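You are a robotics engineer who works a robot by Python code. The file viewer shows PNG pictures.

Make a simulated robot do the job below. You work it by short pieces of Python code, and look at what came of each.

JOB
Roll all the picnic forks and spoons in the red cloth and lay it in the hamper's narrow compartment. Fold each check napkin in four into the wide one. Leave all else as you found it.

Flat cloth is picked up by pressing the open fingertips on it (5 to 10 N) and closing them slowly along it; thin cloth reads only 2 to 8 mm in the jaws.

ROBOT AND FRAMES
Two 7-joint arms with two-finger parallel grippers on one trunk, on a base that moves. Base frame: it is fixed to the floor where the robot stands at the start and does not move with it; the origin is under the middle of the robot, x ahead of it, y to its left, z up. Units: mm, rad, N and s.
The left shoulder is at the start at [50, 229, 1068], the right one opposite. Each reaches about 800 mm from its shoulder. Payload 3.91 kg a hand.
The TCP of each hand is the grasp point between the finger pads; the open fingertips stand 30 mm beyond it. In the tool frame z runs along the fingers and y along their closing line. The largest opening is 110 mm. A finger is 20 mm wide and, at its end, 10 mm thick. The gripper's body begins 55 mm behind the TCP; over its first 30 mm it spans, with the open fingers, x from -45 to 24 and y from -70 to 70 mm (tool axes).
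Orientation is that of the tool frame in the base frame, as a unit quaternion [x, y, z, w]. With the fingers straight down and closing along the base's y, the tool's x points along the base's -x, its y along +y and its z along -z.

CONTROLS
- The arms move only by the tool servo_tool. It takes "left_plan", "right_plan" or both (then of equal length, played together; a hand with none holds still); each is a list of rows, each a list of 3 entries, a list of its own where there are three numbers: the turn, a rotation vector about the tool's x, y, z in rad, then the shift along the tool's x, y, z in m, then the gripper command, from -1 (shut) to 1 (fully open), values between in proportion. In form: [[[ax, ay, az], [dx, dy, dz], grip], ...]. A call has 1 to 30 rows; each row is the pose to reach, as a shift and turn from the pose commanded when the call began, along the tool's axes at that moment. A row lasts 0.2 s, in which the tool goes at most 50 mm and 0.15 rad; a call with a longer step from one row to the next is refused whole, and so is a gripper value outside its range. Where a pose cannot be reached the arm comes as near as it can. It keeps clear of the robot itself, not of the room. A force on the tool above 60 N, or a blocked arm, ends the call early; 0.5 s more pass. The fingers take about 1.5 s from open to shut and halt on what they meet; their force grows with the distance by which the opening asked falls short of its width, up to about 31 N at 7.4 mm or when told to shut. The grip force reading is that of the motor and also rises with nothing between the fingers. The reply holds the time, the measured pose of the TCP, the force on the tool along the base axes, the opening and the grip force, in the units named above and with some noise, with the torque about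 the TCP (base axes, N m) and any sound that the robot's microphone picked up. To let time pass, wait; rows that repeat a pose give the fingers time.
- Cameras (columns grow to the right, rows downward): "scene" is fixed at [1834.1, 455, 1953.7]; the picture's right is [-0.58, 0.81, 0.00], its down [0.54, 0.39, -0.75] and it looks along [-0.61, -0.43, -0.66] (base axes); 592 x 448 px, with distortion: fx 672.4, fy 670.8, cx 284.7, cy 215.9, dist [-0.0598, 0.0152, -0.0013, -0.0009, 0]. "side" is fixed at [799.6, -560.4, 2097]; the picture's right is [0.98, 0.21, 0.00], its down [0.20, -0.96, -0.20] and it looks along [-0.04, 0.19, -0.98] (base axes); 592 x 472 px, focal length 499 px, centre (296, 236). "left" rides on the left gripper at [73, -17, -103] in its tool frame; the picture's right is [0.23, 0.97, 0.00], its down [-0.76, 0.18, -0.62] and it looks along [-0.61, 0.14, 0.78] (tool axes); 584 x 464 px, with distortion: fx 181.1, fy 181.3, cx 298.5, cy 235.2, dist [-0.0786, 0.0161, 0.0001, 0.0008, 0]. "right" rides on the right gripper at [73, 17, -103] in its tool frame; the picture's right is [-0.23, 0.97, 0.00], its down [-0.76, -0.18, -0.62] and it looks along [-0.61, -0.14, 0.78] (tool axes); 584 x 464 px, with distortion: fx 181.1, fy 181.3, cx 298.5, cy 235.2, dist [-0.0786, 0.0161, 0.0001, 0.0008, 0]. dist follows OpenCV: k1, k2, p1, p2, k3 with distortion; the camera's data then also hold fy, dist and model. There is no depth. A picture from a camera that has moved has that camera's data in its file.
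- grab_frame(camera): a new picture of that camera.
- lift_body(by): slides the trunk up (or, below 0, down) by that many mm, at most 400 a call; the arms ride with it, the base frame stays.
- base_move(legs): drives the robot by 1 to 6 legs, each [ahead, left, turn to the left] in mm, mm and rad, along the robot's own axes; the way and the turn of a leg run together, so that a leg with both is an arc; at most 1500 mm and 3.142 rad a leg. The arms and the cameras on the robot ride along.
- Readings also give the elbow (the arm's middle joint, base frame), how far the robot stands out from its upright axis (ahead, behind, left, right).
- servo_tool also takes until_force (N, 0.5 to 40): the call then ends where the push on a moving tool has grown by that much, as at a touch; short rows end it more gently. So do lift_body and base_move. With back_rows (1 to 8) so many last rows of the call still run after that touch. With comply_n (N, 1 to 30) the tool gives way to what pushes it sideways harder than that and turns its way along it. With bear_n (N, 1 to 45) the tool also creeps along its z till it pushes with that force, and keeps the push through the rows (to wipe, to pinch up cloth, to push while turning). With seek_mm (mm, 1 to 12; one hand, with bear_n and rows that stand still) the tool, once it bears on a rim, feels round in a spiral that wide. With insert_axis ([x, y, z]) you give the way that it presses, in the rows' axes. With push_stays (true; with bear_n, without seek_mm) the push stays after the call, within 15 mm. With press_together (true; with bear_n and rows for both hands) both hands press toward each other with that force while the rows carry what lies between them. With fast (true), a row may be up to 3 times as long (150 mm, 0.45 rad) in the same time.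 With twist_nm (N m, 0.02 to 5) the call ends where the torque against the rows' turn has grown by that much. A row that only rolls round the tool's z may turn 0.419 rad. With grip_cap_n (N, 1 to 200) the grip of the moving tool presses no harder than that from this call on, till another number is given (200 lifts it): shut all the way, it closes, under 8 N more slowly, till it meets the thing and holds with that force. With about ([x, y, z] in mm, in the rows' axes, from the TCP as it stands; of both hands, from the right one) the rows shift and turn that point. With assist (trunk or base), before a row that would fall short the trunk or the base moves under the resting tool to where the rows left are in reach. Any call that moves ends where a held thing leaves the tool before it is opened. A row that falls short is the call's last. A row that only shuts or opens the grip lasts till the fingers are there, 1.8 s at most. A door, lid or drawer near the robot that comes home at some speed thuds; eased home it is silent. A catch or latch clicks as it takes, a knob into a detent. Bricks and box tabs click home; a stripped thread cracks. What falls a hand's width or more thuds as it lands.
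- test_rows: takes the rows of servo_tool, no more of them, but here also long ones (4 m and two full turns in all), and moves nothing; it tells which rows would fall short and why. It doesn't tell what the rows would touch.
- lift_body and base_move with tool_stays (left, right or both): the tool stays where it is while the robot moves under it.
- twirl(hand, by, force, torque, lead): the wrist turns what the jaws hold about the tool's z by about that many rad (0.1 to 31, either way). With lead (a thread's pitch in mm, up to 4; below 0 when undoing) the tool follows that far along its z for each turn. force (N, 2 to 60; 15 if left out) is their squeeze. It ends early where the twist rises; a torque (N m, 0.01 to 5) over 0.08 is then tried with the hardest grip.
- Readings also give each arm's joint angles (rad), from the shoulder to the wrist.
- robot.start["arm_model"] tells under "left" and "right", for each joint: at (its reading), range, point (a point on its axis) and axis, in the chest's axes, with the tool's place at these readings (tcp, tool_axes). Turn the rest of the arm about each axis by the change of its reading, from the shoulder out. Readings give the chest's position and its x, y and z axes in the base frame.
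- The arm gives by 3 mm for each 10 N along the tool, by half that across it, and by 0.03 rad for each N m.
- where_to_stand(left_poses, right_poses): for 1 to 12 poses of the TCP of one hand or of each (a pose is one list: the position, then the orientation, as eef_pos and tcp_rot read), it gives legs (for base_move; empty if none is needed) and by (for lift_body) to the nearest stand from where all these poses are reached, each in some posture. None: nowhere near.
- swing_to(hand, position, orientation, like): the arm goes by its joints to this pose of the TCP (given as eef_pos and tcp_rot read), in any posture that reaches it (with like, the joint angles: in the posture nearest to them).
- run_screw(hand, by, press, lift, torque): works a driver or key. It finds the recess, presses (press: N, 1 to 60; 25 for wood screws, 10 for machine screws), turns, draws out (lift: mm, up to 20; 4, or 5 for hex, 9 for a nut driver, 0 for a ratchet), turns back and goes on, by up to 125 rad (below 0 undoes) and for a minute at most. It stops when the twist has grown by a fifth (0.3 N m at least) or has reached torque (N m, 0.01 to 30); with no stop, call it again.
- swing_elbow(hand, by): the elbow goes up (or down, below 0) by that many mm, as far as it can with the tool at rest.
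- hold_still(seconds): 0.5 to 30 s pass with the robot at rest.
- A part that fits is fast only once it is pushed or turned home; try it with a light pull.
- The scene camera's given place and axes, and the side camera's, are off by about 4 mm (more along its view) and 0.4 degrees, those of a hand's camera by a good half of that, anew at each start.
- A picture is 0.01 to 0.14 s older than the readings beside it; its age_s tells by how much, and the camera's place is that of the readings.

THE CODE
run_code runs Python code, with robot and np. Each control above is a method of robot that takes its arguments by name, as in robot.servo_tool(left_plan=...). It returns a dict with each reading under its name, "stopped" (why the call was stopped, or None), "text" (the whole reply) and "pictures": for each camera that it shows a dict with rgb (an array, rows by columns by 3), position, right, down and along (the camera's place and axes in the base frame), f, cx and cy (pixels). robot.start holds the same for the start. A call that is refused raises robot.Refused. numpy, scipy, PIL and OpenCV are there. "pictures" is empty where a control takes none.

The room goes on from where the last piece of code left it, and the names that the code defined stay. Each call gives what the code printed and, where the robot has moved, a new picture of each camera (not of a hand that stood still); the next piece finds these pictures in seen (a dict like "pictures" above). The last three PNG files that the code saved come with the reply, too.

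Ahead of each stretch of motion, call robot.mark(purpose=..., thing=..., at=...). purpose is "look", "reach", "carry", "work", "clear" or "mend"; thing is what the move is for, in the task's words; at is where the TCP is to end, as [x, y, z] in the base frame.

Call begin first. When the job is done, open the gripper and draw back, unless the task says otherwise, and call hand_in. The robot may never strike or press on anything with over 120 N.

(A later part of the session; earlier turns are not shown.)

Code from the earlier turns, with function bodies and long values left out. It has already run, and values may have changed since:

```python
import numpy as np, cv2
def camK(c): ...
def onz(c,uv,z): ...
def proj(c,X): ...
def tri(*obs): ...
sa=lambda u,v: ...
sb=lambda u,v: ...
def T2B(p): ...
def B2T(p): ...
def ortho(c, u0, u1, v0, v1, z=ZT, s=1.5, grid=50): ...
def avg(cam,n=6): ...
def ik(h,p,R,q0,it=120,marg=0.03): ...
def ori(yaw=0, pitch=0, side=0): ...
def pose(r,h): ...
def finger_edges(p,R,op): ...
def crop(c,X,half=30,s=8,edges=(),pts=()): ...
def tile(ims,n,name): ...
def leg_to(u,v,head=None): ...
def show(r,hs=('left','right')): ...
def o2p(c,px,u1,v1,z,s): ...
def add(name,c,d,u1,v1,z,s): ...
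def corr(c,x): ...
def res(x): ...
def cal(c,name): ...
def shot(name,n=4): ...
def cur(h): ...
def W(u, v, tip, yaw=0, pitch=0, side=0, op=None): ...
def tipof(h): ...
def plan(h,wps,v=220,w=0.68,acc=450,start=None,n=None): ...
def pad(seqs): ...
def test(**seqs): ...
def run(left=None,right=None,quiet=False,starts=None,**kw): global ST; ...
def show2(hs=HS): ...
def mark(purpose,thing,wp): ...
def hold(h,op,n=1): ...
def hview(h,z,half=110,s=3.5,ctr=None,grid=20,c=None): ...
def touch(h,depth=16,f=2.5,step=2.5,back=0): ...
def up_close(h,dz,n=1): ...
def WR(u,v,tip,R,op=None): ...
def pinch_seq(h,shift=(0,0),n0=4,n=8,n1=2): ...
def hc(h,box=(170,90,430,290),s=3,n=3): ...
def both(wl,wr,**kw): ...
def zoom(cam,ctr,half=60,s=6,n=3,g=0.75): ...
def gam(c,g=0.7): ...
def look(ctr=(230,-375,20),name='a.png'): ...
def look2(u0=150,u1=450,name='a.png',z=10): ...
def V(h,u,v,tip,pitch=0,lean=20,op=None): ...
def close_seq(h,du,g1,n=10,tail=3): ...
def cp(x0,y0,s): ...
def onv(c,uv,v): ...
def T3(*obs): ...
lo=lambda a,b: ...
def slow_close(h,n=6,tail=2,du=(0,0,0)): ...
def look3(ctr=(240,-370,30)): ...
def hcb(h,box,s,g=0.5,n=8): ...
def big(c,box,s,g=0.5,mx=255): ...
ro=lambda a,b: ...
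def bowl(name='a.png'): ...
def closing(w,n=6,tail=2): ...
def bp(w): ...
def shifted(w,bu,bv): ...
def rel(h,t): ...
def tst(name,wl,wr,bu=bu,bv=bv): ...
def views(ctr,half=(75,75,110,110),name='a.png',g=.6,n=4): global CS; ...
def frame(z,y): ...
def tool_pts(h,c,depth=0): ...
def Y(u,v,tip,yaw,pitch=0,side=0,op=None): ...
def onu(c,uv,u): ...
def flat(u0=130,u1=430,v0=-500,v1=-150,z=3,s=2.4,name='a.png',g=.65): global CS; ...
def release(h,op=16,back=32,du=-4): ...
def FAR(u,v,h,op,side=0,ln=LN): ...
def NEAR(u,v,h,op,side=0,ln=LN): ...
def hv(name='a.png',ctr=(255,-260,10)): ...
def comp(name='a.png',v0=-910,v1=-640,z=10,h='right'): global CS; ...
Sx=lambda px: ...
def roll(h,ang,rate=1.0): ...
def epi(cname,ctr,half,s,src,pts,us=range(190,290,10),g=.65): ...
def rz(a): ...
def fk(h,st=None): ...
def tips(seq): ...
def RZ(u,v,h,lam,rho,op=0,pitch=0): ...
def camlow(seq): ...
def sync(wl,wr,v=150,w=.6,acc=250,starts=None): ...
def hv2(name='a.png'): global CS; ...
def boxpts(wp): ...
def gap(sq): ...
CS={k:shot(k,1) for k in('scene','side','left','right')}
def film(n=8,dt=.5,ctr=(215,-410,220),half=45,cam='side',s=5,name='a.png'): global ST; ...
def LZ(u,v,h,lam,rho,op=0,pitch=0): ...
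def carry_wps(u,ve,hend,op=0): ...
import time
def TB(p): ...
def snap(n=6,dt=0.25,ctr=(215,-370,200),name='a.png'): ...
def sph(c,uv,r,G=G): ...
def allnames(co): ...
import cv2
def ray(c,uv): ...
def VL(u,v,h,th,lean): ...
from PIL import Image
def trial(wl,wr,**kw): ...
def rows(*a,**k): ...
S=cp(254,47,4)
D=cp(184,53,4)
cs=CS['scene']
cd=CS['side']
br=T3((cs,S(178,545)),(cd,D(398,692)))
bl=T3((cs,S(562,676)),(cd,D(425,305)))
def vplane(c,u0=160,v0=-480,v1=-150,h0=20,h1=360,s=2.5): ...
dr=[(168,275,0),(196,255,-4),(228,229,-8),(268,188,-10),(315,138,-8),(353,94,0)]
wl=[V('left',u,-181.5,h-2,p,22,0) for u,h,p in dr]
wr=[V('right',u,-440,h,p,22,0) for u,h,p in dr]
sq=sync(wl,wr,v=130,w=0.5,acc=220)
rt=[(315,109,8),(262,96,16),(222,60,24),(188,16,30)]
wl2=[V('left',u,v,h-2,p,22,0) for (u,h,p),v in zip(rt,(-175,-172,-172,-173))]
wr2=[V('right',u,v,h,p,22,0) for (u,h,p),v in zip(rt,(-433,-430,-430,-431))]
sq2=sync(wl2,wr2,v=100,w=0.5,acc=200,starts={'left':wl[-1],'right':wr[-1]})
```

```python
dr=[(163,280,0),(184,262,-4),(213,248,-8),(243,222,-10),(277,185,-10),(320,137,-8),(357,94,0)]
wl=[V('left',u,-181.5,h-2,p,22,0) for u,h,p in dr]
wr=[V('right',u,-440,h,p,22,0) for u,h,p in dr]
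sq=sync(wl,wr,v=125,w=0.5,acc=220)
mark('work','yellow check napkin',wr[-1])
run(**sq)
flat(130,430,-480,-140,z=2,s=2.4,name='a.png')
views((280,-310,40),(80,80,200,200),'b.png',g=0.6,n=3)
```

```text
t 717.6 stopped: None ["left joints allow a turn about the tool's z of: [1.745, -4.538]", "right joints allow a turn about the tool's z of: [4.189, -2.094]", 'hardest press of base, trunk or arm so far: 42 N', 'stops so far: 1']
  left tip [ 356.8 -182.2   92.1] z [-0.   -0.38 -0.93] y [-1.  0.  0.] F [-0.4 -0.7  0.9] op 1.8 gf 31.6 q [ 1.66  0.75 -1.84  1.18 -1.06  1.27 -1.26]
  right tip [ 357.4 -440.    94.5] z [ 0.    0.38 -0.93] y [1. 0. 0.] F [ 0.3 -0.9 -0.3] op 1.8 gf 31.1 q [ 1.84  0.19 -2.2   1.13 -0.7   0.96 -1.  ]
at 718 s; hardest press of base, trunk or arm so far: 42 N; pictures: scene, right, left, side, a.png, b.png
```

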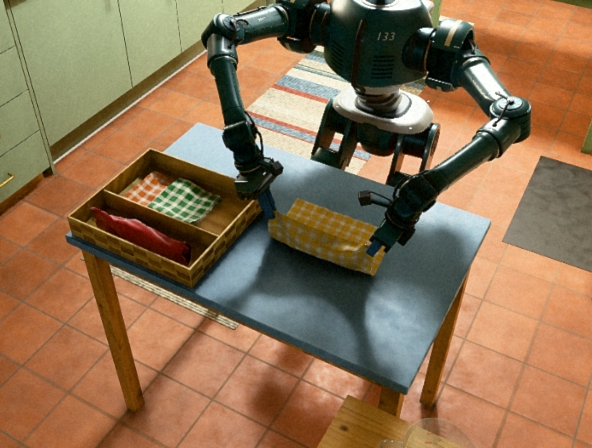

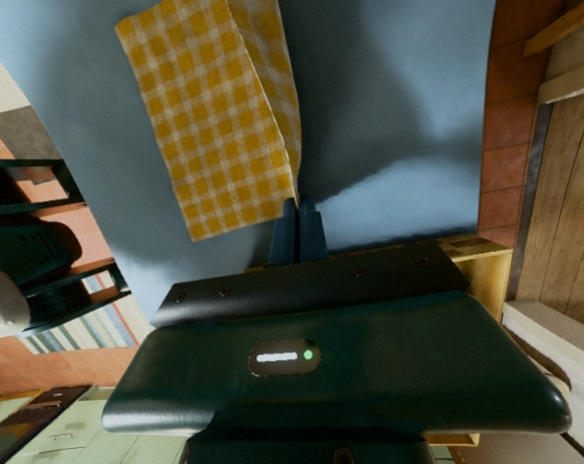

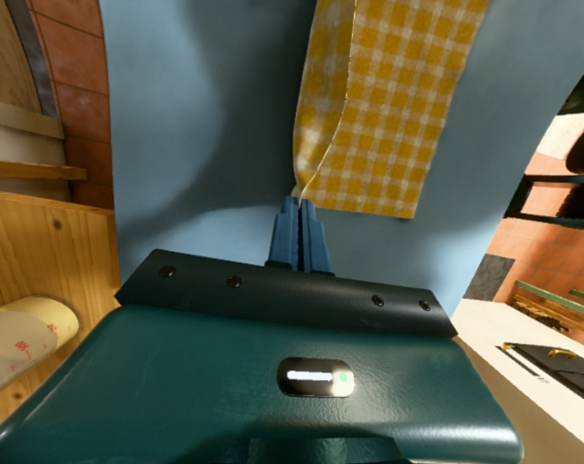

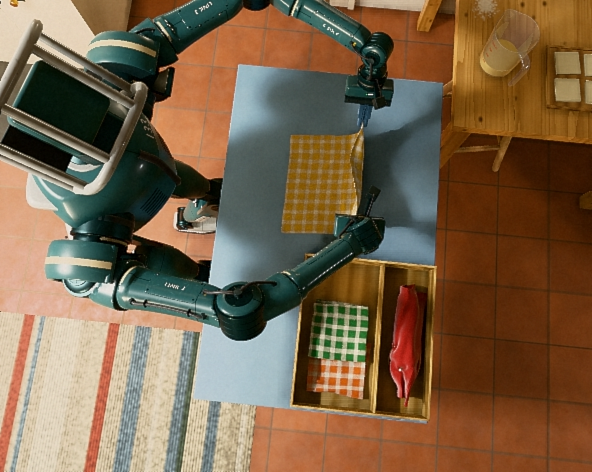

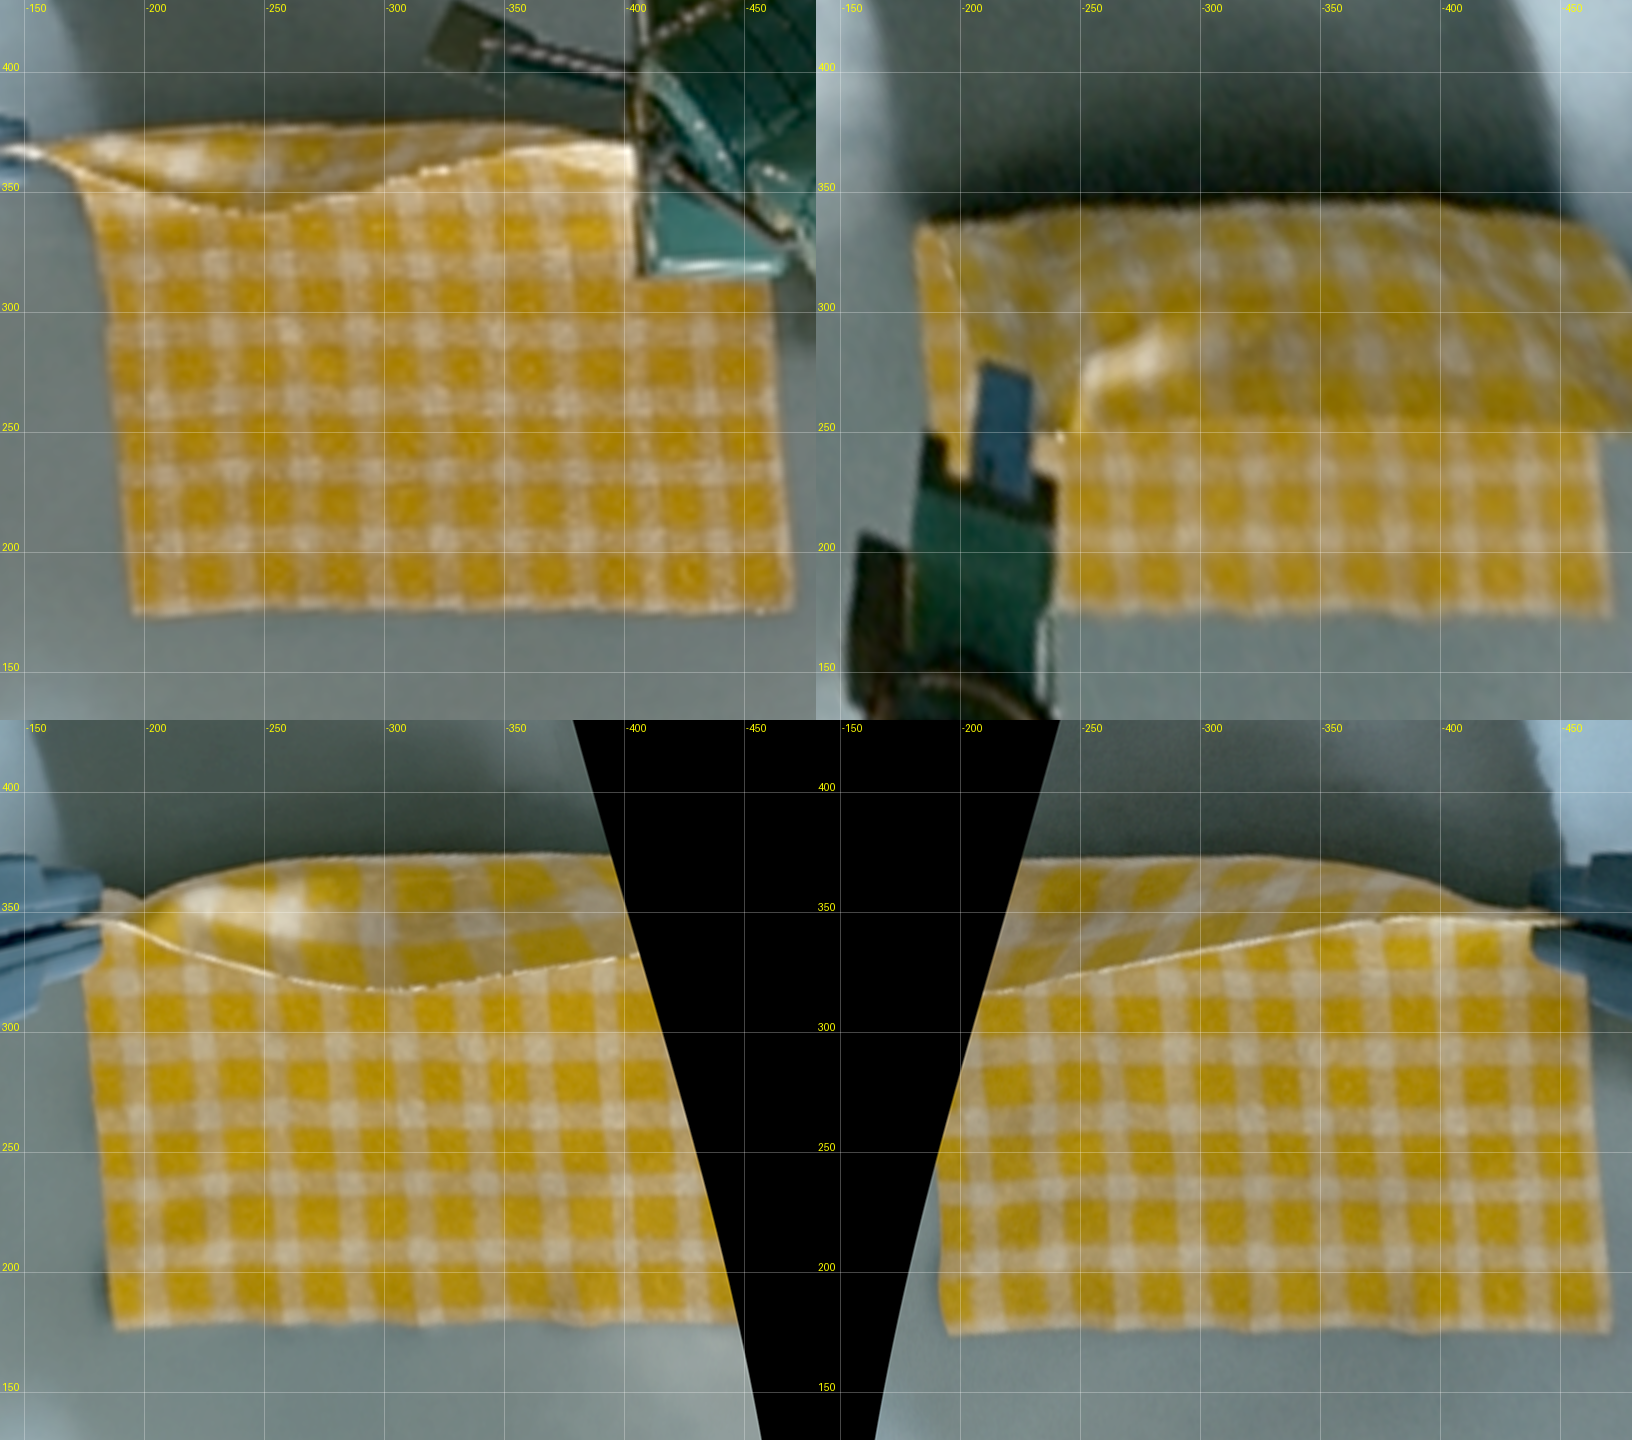

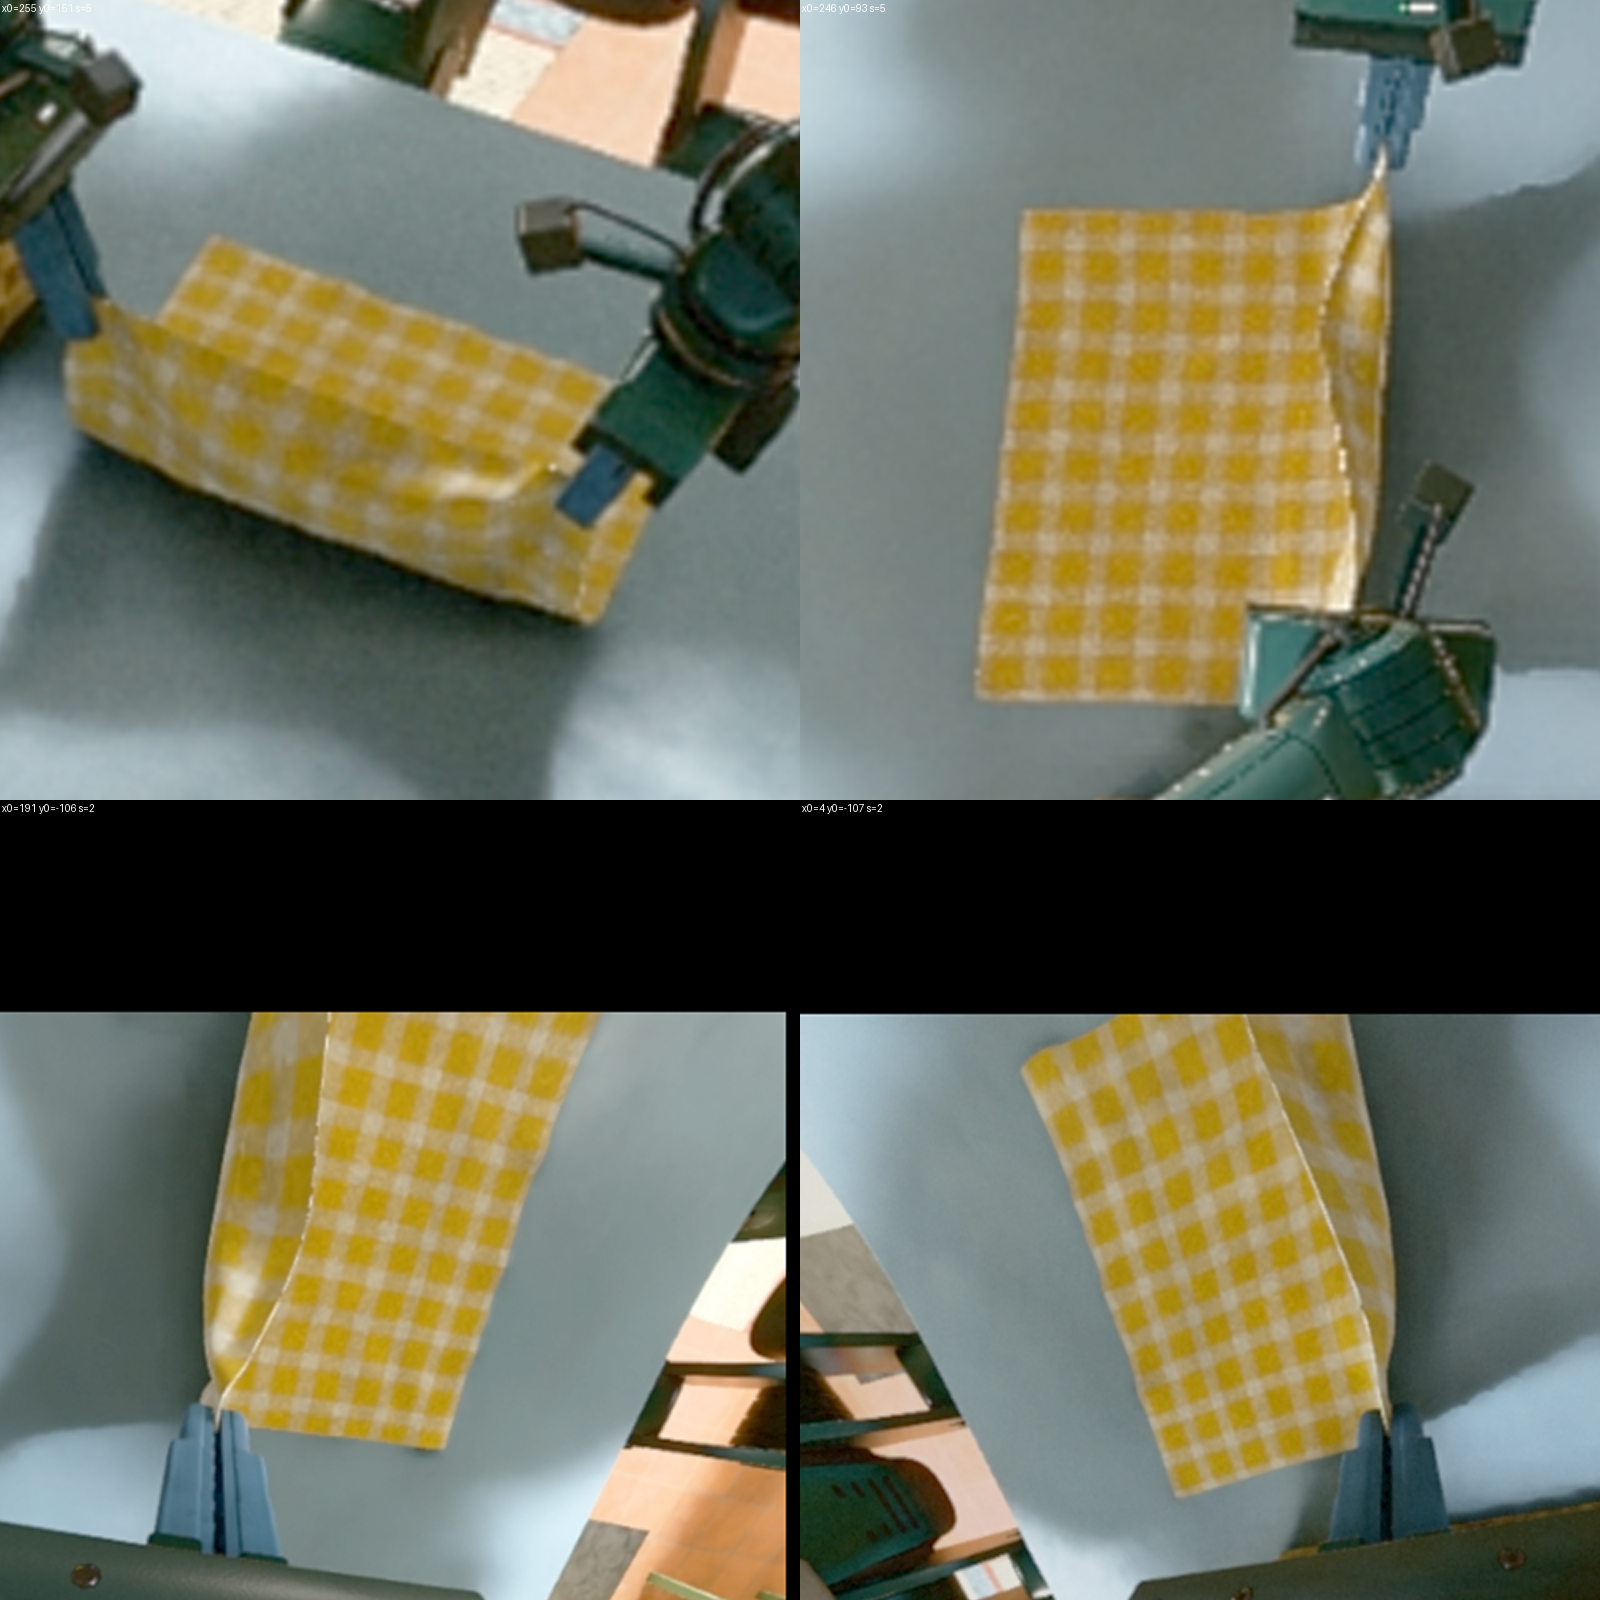

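```python
rt=[(316,108,8),(266,95,16),(228,60,24),(195,16,30)]
wl2=[V('left',u+1.5,v,h-2,p,22,0) for (u,h,p),v in zip(rt,(-182.5,-184.5,-186,-187))]
wr2=[V('right',u,v,h,p,22,0) for (u,h,p),v in zip(rt,(-441.5,-444,-446,-447))]
sq2=sync(wl2,wr2,v=100,w=0.5,acc=200)
test(**sq2)
mark('work','yellow check napkin',wr2[-1])
run(**sq2)
flat(130,380,-500,-150,z=3,s=2.4,name='a.png')
hv2('b.png')
```

```text
13 rows: every row is in reach
t 721.1 stopped: None ["left joints allow a turn about the tool's z of: [2.618, -3.665]", "right joints allow a turn about the tool's z of: [3.84, -4.014]", 'hardest press of base, trunk or arm so far: 42 N', 'stops so far: 1']
  left tip [ 196.7 -187.3   13.7] z [ 0.47 -0.37 -0.8 ] y [-0.87 -0.   -0.5 ] F [-0.1 -0.3  1.6] op 1.8 gf 31.1 q [ 1.55  1.37 -2.09  2.23 -2.21  0.55 -0.55]
  right tip [ 195.3 -446.3   15.9] z [ 0.46  0.37 -0.8 ] y [ 0.87 -0.    0.5 ] F [ 0.6 -0.6 -0.9] op 1.8 gf 30.4 q [ 1.66  0.48 -2.18  2.19 -2.6   0.88  0.52]
at 721 s; hardest press of base, trunk or arm so far: 42 N; pictures: scene, right, left, side, a.png, b.png
```

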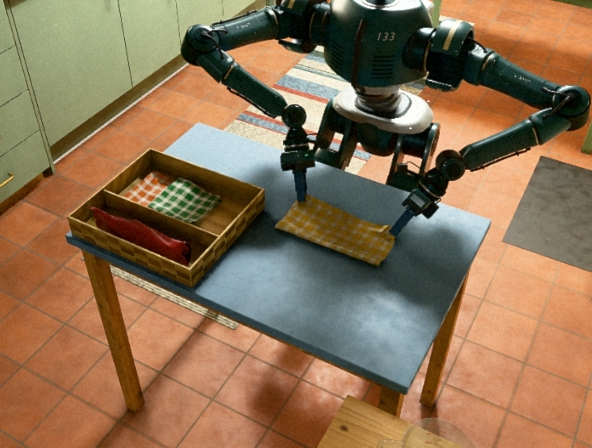

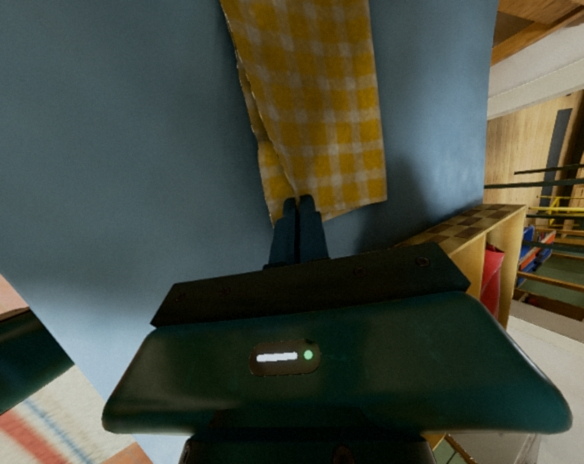

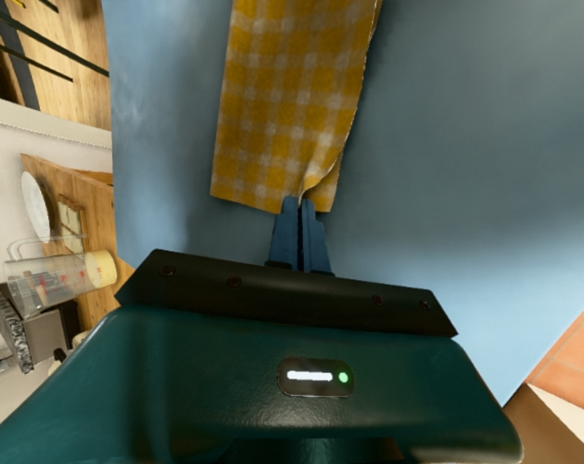

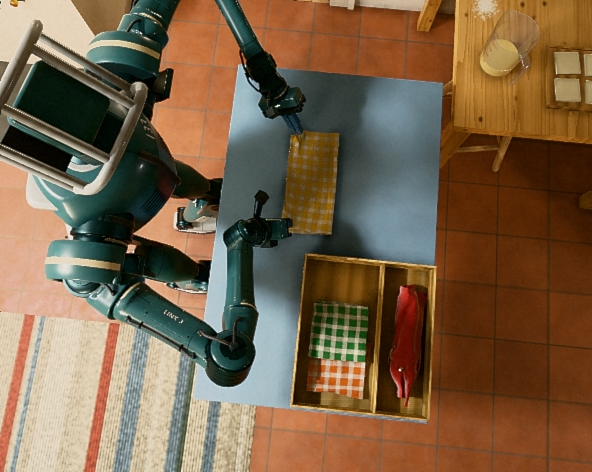

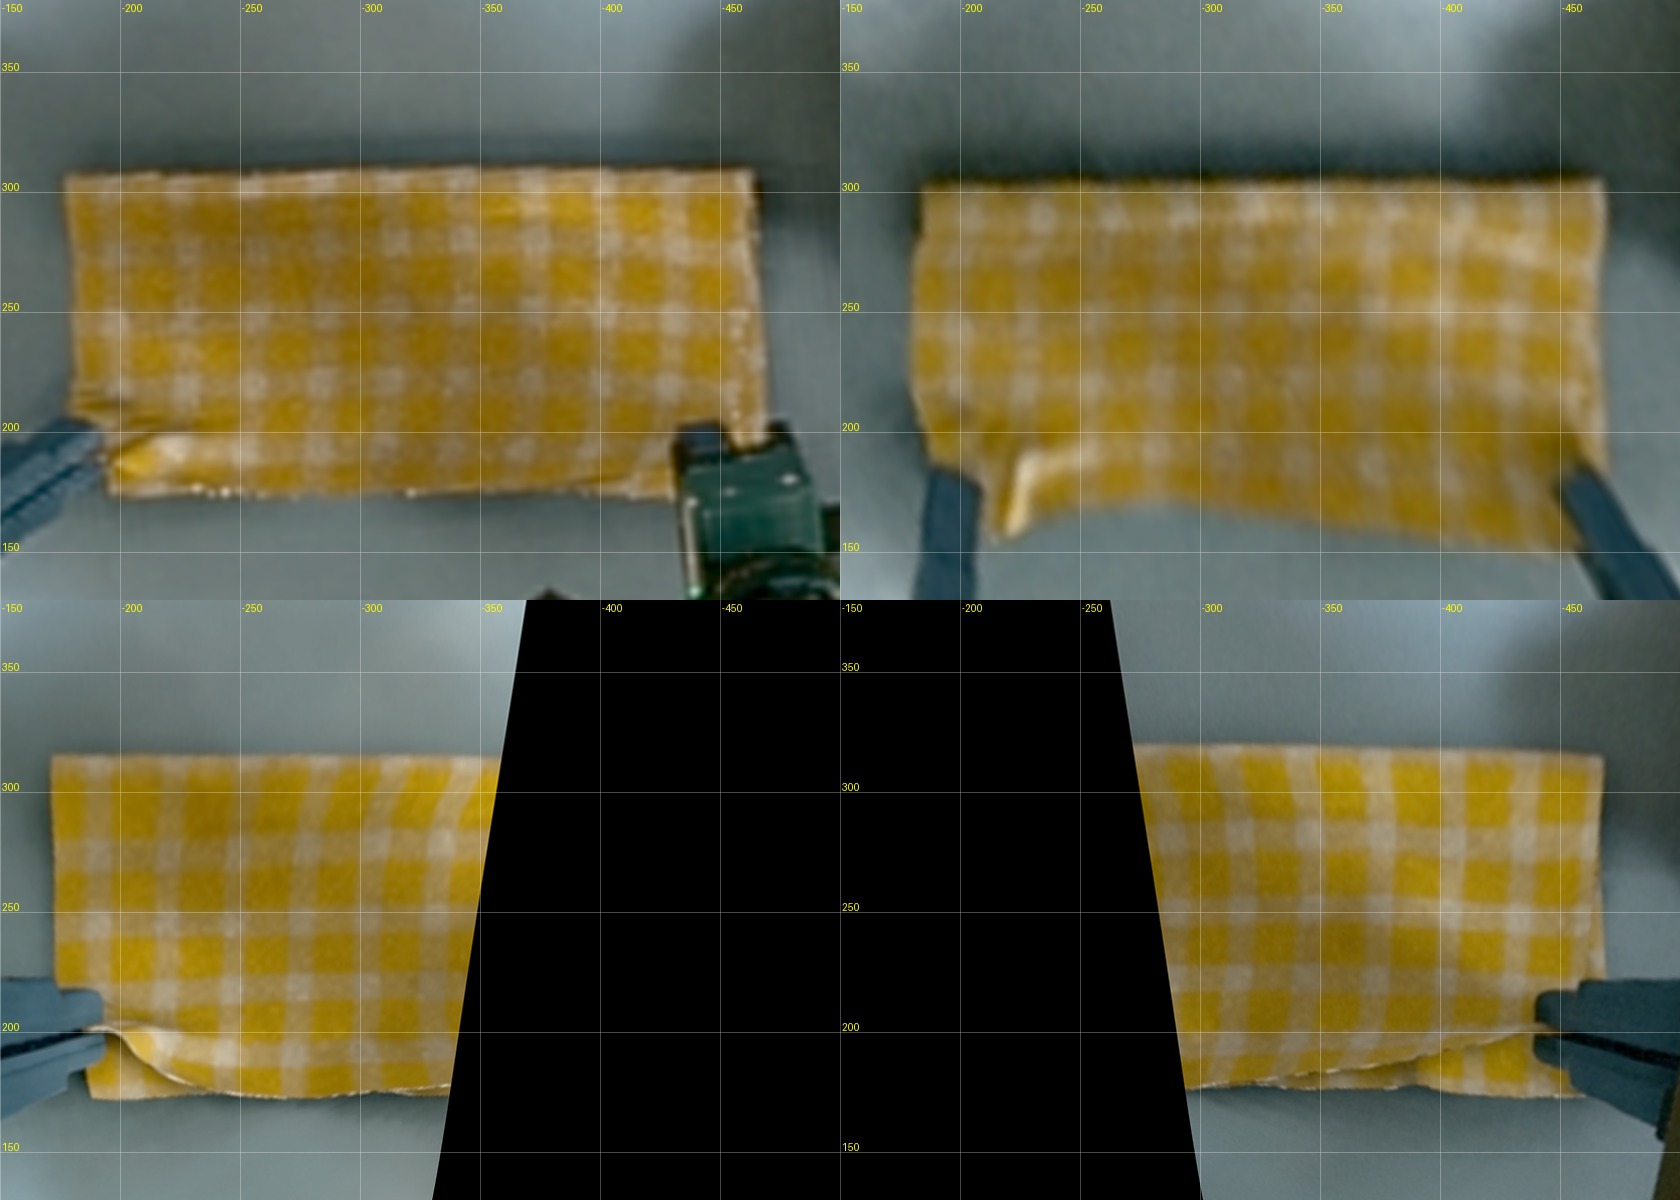

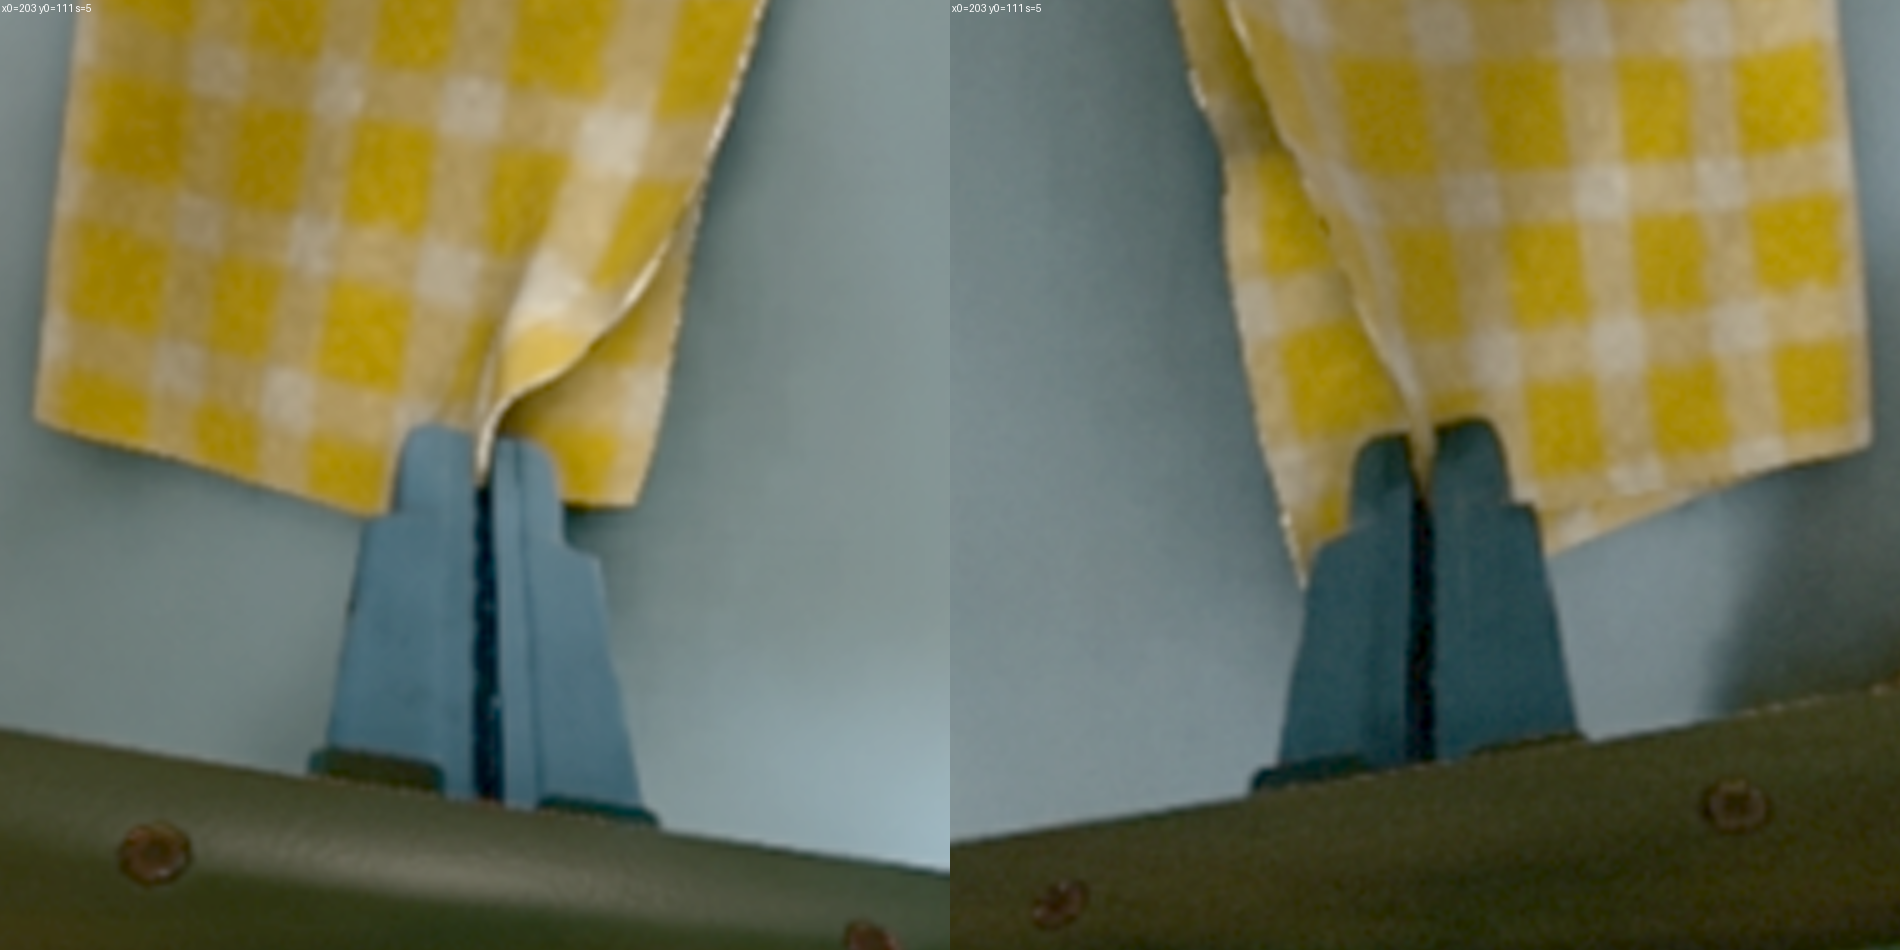

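```python
rl,el=release('left'); rr,er=release('right')
print(len(rl),tips(rl)[[0,-1]],tips(rr)[[0,-1]])
wl=[WR(235,-235,80,frame((0.25,-0.25,-0.93),(-0.75,-0.66,0)),28),FAR(298,-360,75,38,0,6),FAR(296,-436,42,38,-0.3,4)]
wr=[WR(172,-470,68,frame((0.28,0.25,-0.93),(0.75,0.66,0)),28),NEAR(182,-456,60,38,1.8,6),NEAR(188,-448,42,38,1.8,4)]
sq=sync(wl,wr,v=170,w=0.66,acc=300,starts={'left':el,'right':er})
full={'left':rl+sq['left'],'right':rr+sq['right']}
print(len(full['left'])); test(**full); print(gap(full)); print(tips(full['right']).round())
```

```text
2 [[ 194.73 -187.32   13.72]
 [ 190.87 -185.83   16.93]] [[ 193.28 -446.26   15.91]
 [ 189.43 -447.76   19.12]]
21
21 rows: every row is in reach
[181, 184, 203, 195, 180, 170, 166, 168, 165, 151, 127, 109, 98, 80, 55, 24, 38, 44, 36, 32, 31]
[[ 193. -446.   16.]
 [ 189. -448.   19.]
 [ 176. -459.   44.]
 [ 175. -461.   48.]
 [ 174. -464.   53.]
 [ 173. -466.   58.]
 [ 173. -468.   62.]
 [ 172. -469.   65.]
 [ 172. -470.   67.]
 [ 172. -470.   68.]
 [ 172. -470.   68.]
 [ 173. -468.   67.]
 [ 174. -467.   67.]
 [ 176. -465.   66.]
 [ 178. -462.   64.]
 [ 179. -460.   63.]
 [ 181. -457.   61.]
 [ 183. -454.   57.]
 [ 186. -451.   50.]
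 [ 187. -449.   44.]
 [ 188. -448.   42.]]
at 721 s; hardest press of base, trunk or arm so far: 42 N; pictures: scene, side
```

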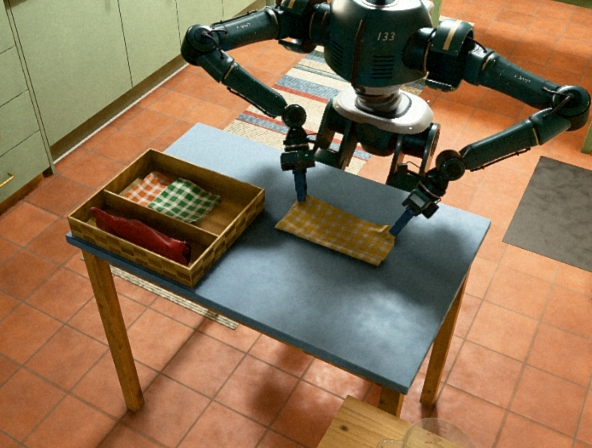

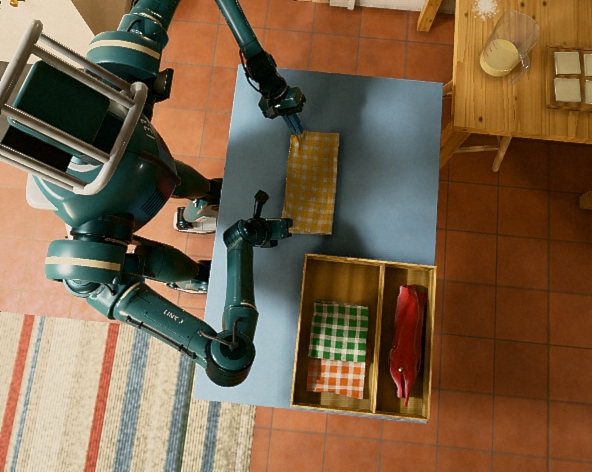

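```python
wl=[el,WR(228,-215,82,frame((0.22,-0.22,-0.95),(-0.66,-0.75,0)),28),FAR(300,-330,80,38,0,6),FAR(297,-436,42,38,-0.3,4)]
wr=[er,WR(170,-470,68,frame((0.25,0.22,-0.94),(0.66,0.75,0)),28),NEAR(180,-458,62,38,1.8,6),NEAR(188,-448,42,38,1.8,4)]
sq=sync(wl,wr,v=170,w=0.66,acc=260,starts={'left':rl[-1],'right':rr[-1]})
full={'left':rl+sq['left'],'right':rr+sq['right']}
print(len(full['left']),[round(p[2]) for p in full['left']]); test(**full); g=gap(full); print(g); print(tips(full['left']).round()[:8])
assert min(g)>=26
mark('clear','yellow check napkin',wr[-1])
run(**full)
flat(130,380,-500,-150,z=3,s=2.4,name='a.png')
```

```text
23 [10, 16, 16, 16, 17, 19, 21, 22, 24, 25, 27, 28, 30, 31, 33, 34, 36, 37, 38, 38, 38, 38, 38]
23 rows: every row is in reach
[181, 184, 192, 205, 200, 188, 180, 176, 179, 182, 176, 157, 139, 127, 112, 86, 53, 44, 48, 42, 36, 33, 32]
[[ 195. -187.   14.]
 [ 191. -186.   17.]
 [ 186. -182.   24.]
 [ 178. -175.   40.]
 [ 179. -176.   49.]
 [ 183. -179.   58.]
 [ 188. -183.   66.]
 [ 195. -188.   72.]]
t 726.1 stopped: None ["left joints allow a turn about the tool's z of: [4.014, -2.269]", "right joints allow a turn about the tool's z of: [4.887, -1.396]", 'hardest press of base, trunk or arm so far: 42 N', 'stops so far: 1']
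  left tip [ 296.5 -436.5   41.6] z [-0.07 -0.01 -1.  ] y [ 0.   -1.    0.01] F [ 0.3 -0.4  0.6] op 37.7 gf 0.0 q [ 1.6   0.08 -1.85  1.15 -1.37  1.36  1.03]
  right tip [ 187.8 -447.8   42.1] z [ 0.08  0.03 -1.  ] y [0.   1.   0.03] F [ 0.4 -0.7 -0.7] op 37.7 gf 0.1 q [ 1.94  0.19 -2.2   1.87 -1.42  0.93 -1.61]
at 726 s; hardest press of base, trunk or arm so far: 42 N; pictures: scene, right, left, side, a.png
```

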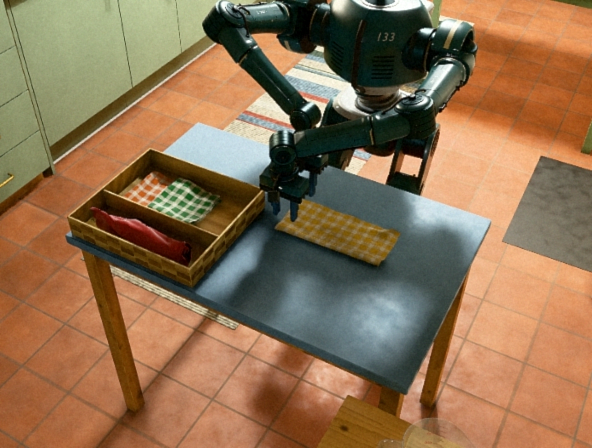

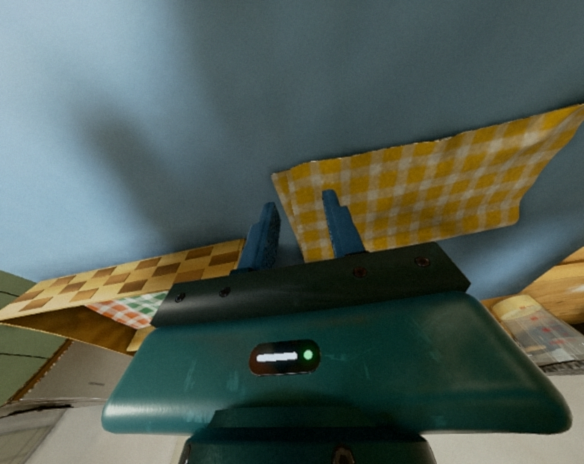

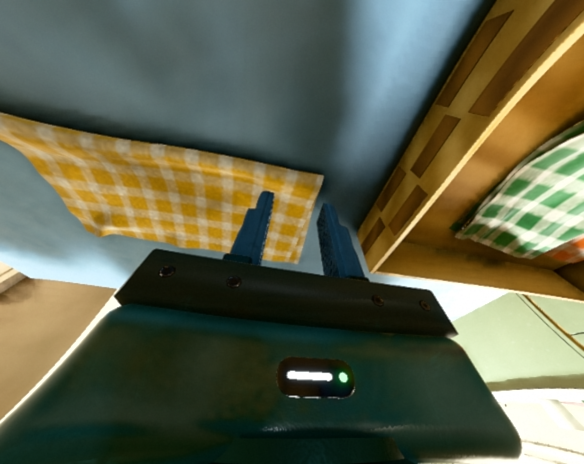

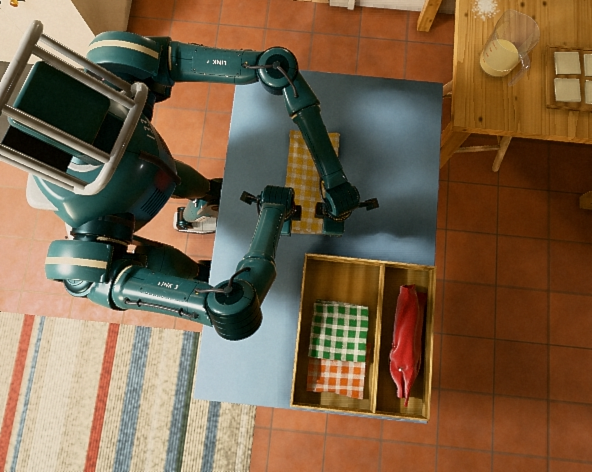

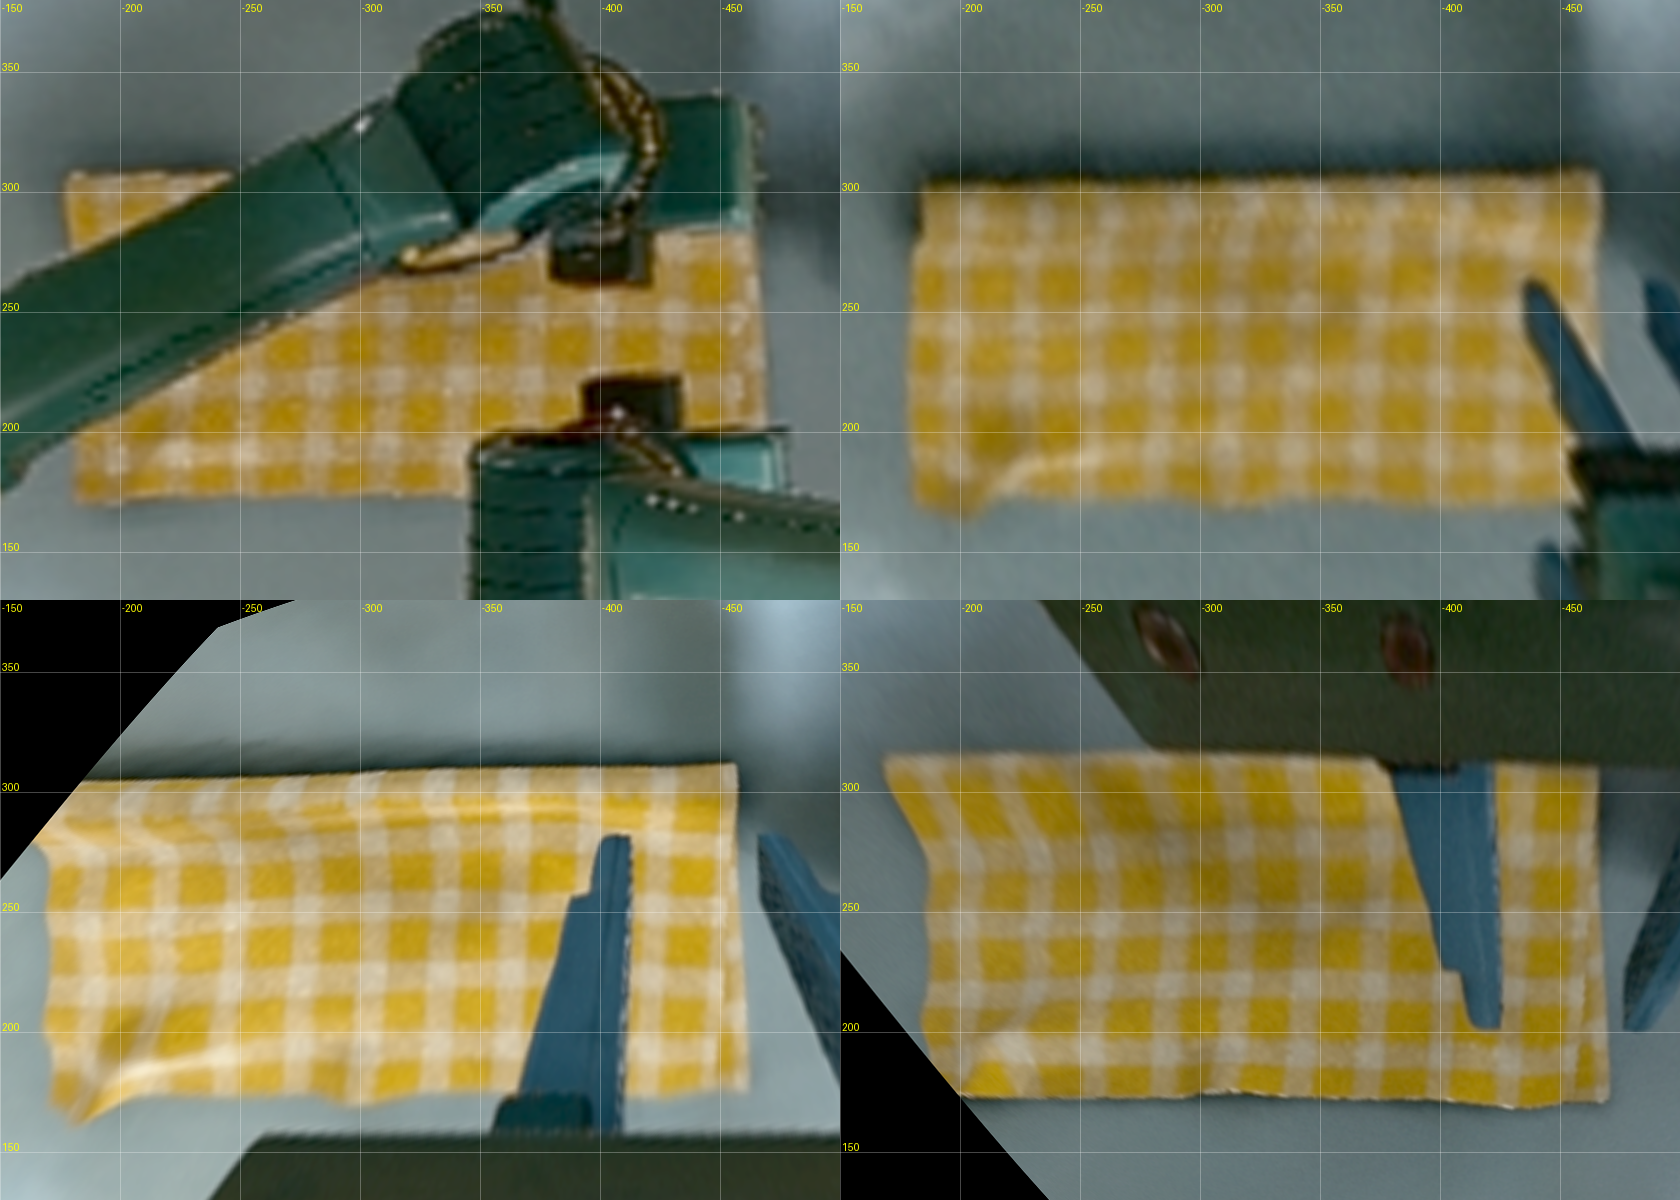

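```python
wl=[FAR(293,-427,20,38,-0.3,4),FAR(292,-425,4.5,38,-0.3,4)]
wr=[NEAR(186.5,-441,22,38,1.8,4),NEAR(186,-439.5,6.5,38,1.8,4)]
sq=sync(wl,wr,v=70,w=0.6,acc=200)
print(gap(sq))
mark('reach','yellow check napkin',wr[-1])
run(**sq)
hv2('b.png')
flat(150,340,-500,-380,z=3,s=4,name='a.png')
```

```text
[32, 30, 29, 29]
t 727.3 stopped: None ["left joints allow a turn about the tool's z of: [4.014, -1.92]", "right joints allow a turn about the tool's z of: [4.712, -1.396]", 'hardest press of base, trunk or arm so far: 42 N', 'stops so far: 1']
  left tip [ 292.3 -424.6    4.9] z [-0.07 -0.01 -1.  ] y [ 0.   -1.    0.01] F [-0.  -0.4  0.9] op 37.7 gf 0.1 q [ 1.54  0.11 -1.88  1.17 -1.41  1.3   1.03]
  right tip [ 186.2 -440.     6. ] z [ 0.07  0.03 -1.  ] y [0.   1.   0.03] F [ 0.3 -0.5 -0.4] op 37.7 gf 0.1 q [ 1.86  0.14 -2.23  1.81 -1.48  0.89 -1.57]
at 727 s; hardest press of base, trunk or arm so far: 42 N; pictures: scene, right, left, side, b.png, a.png
```

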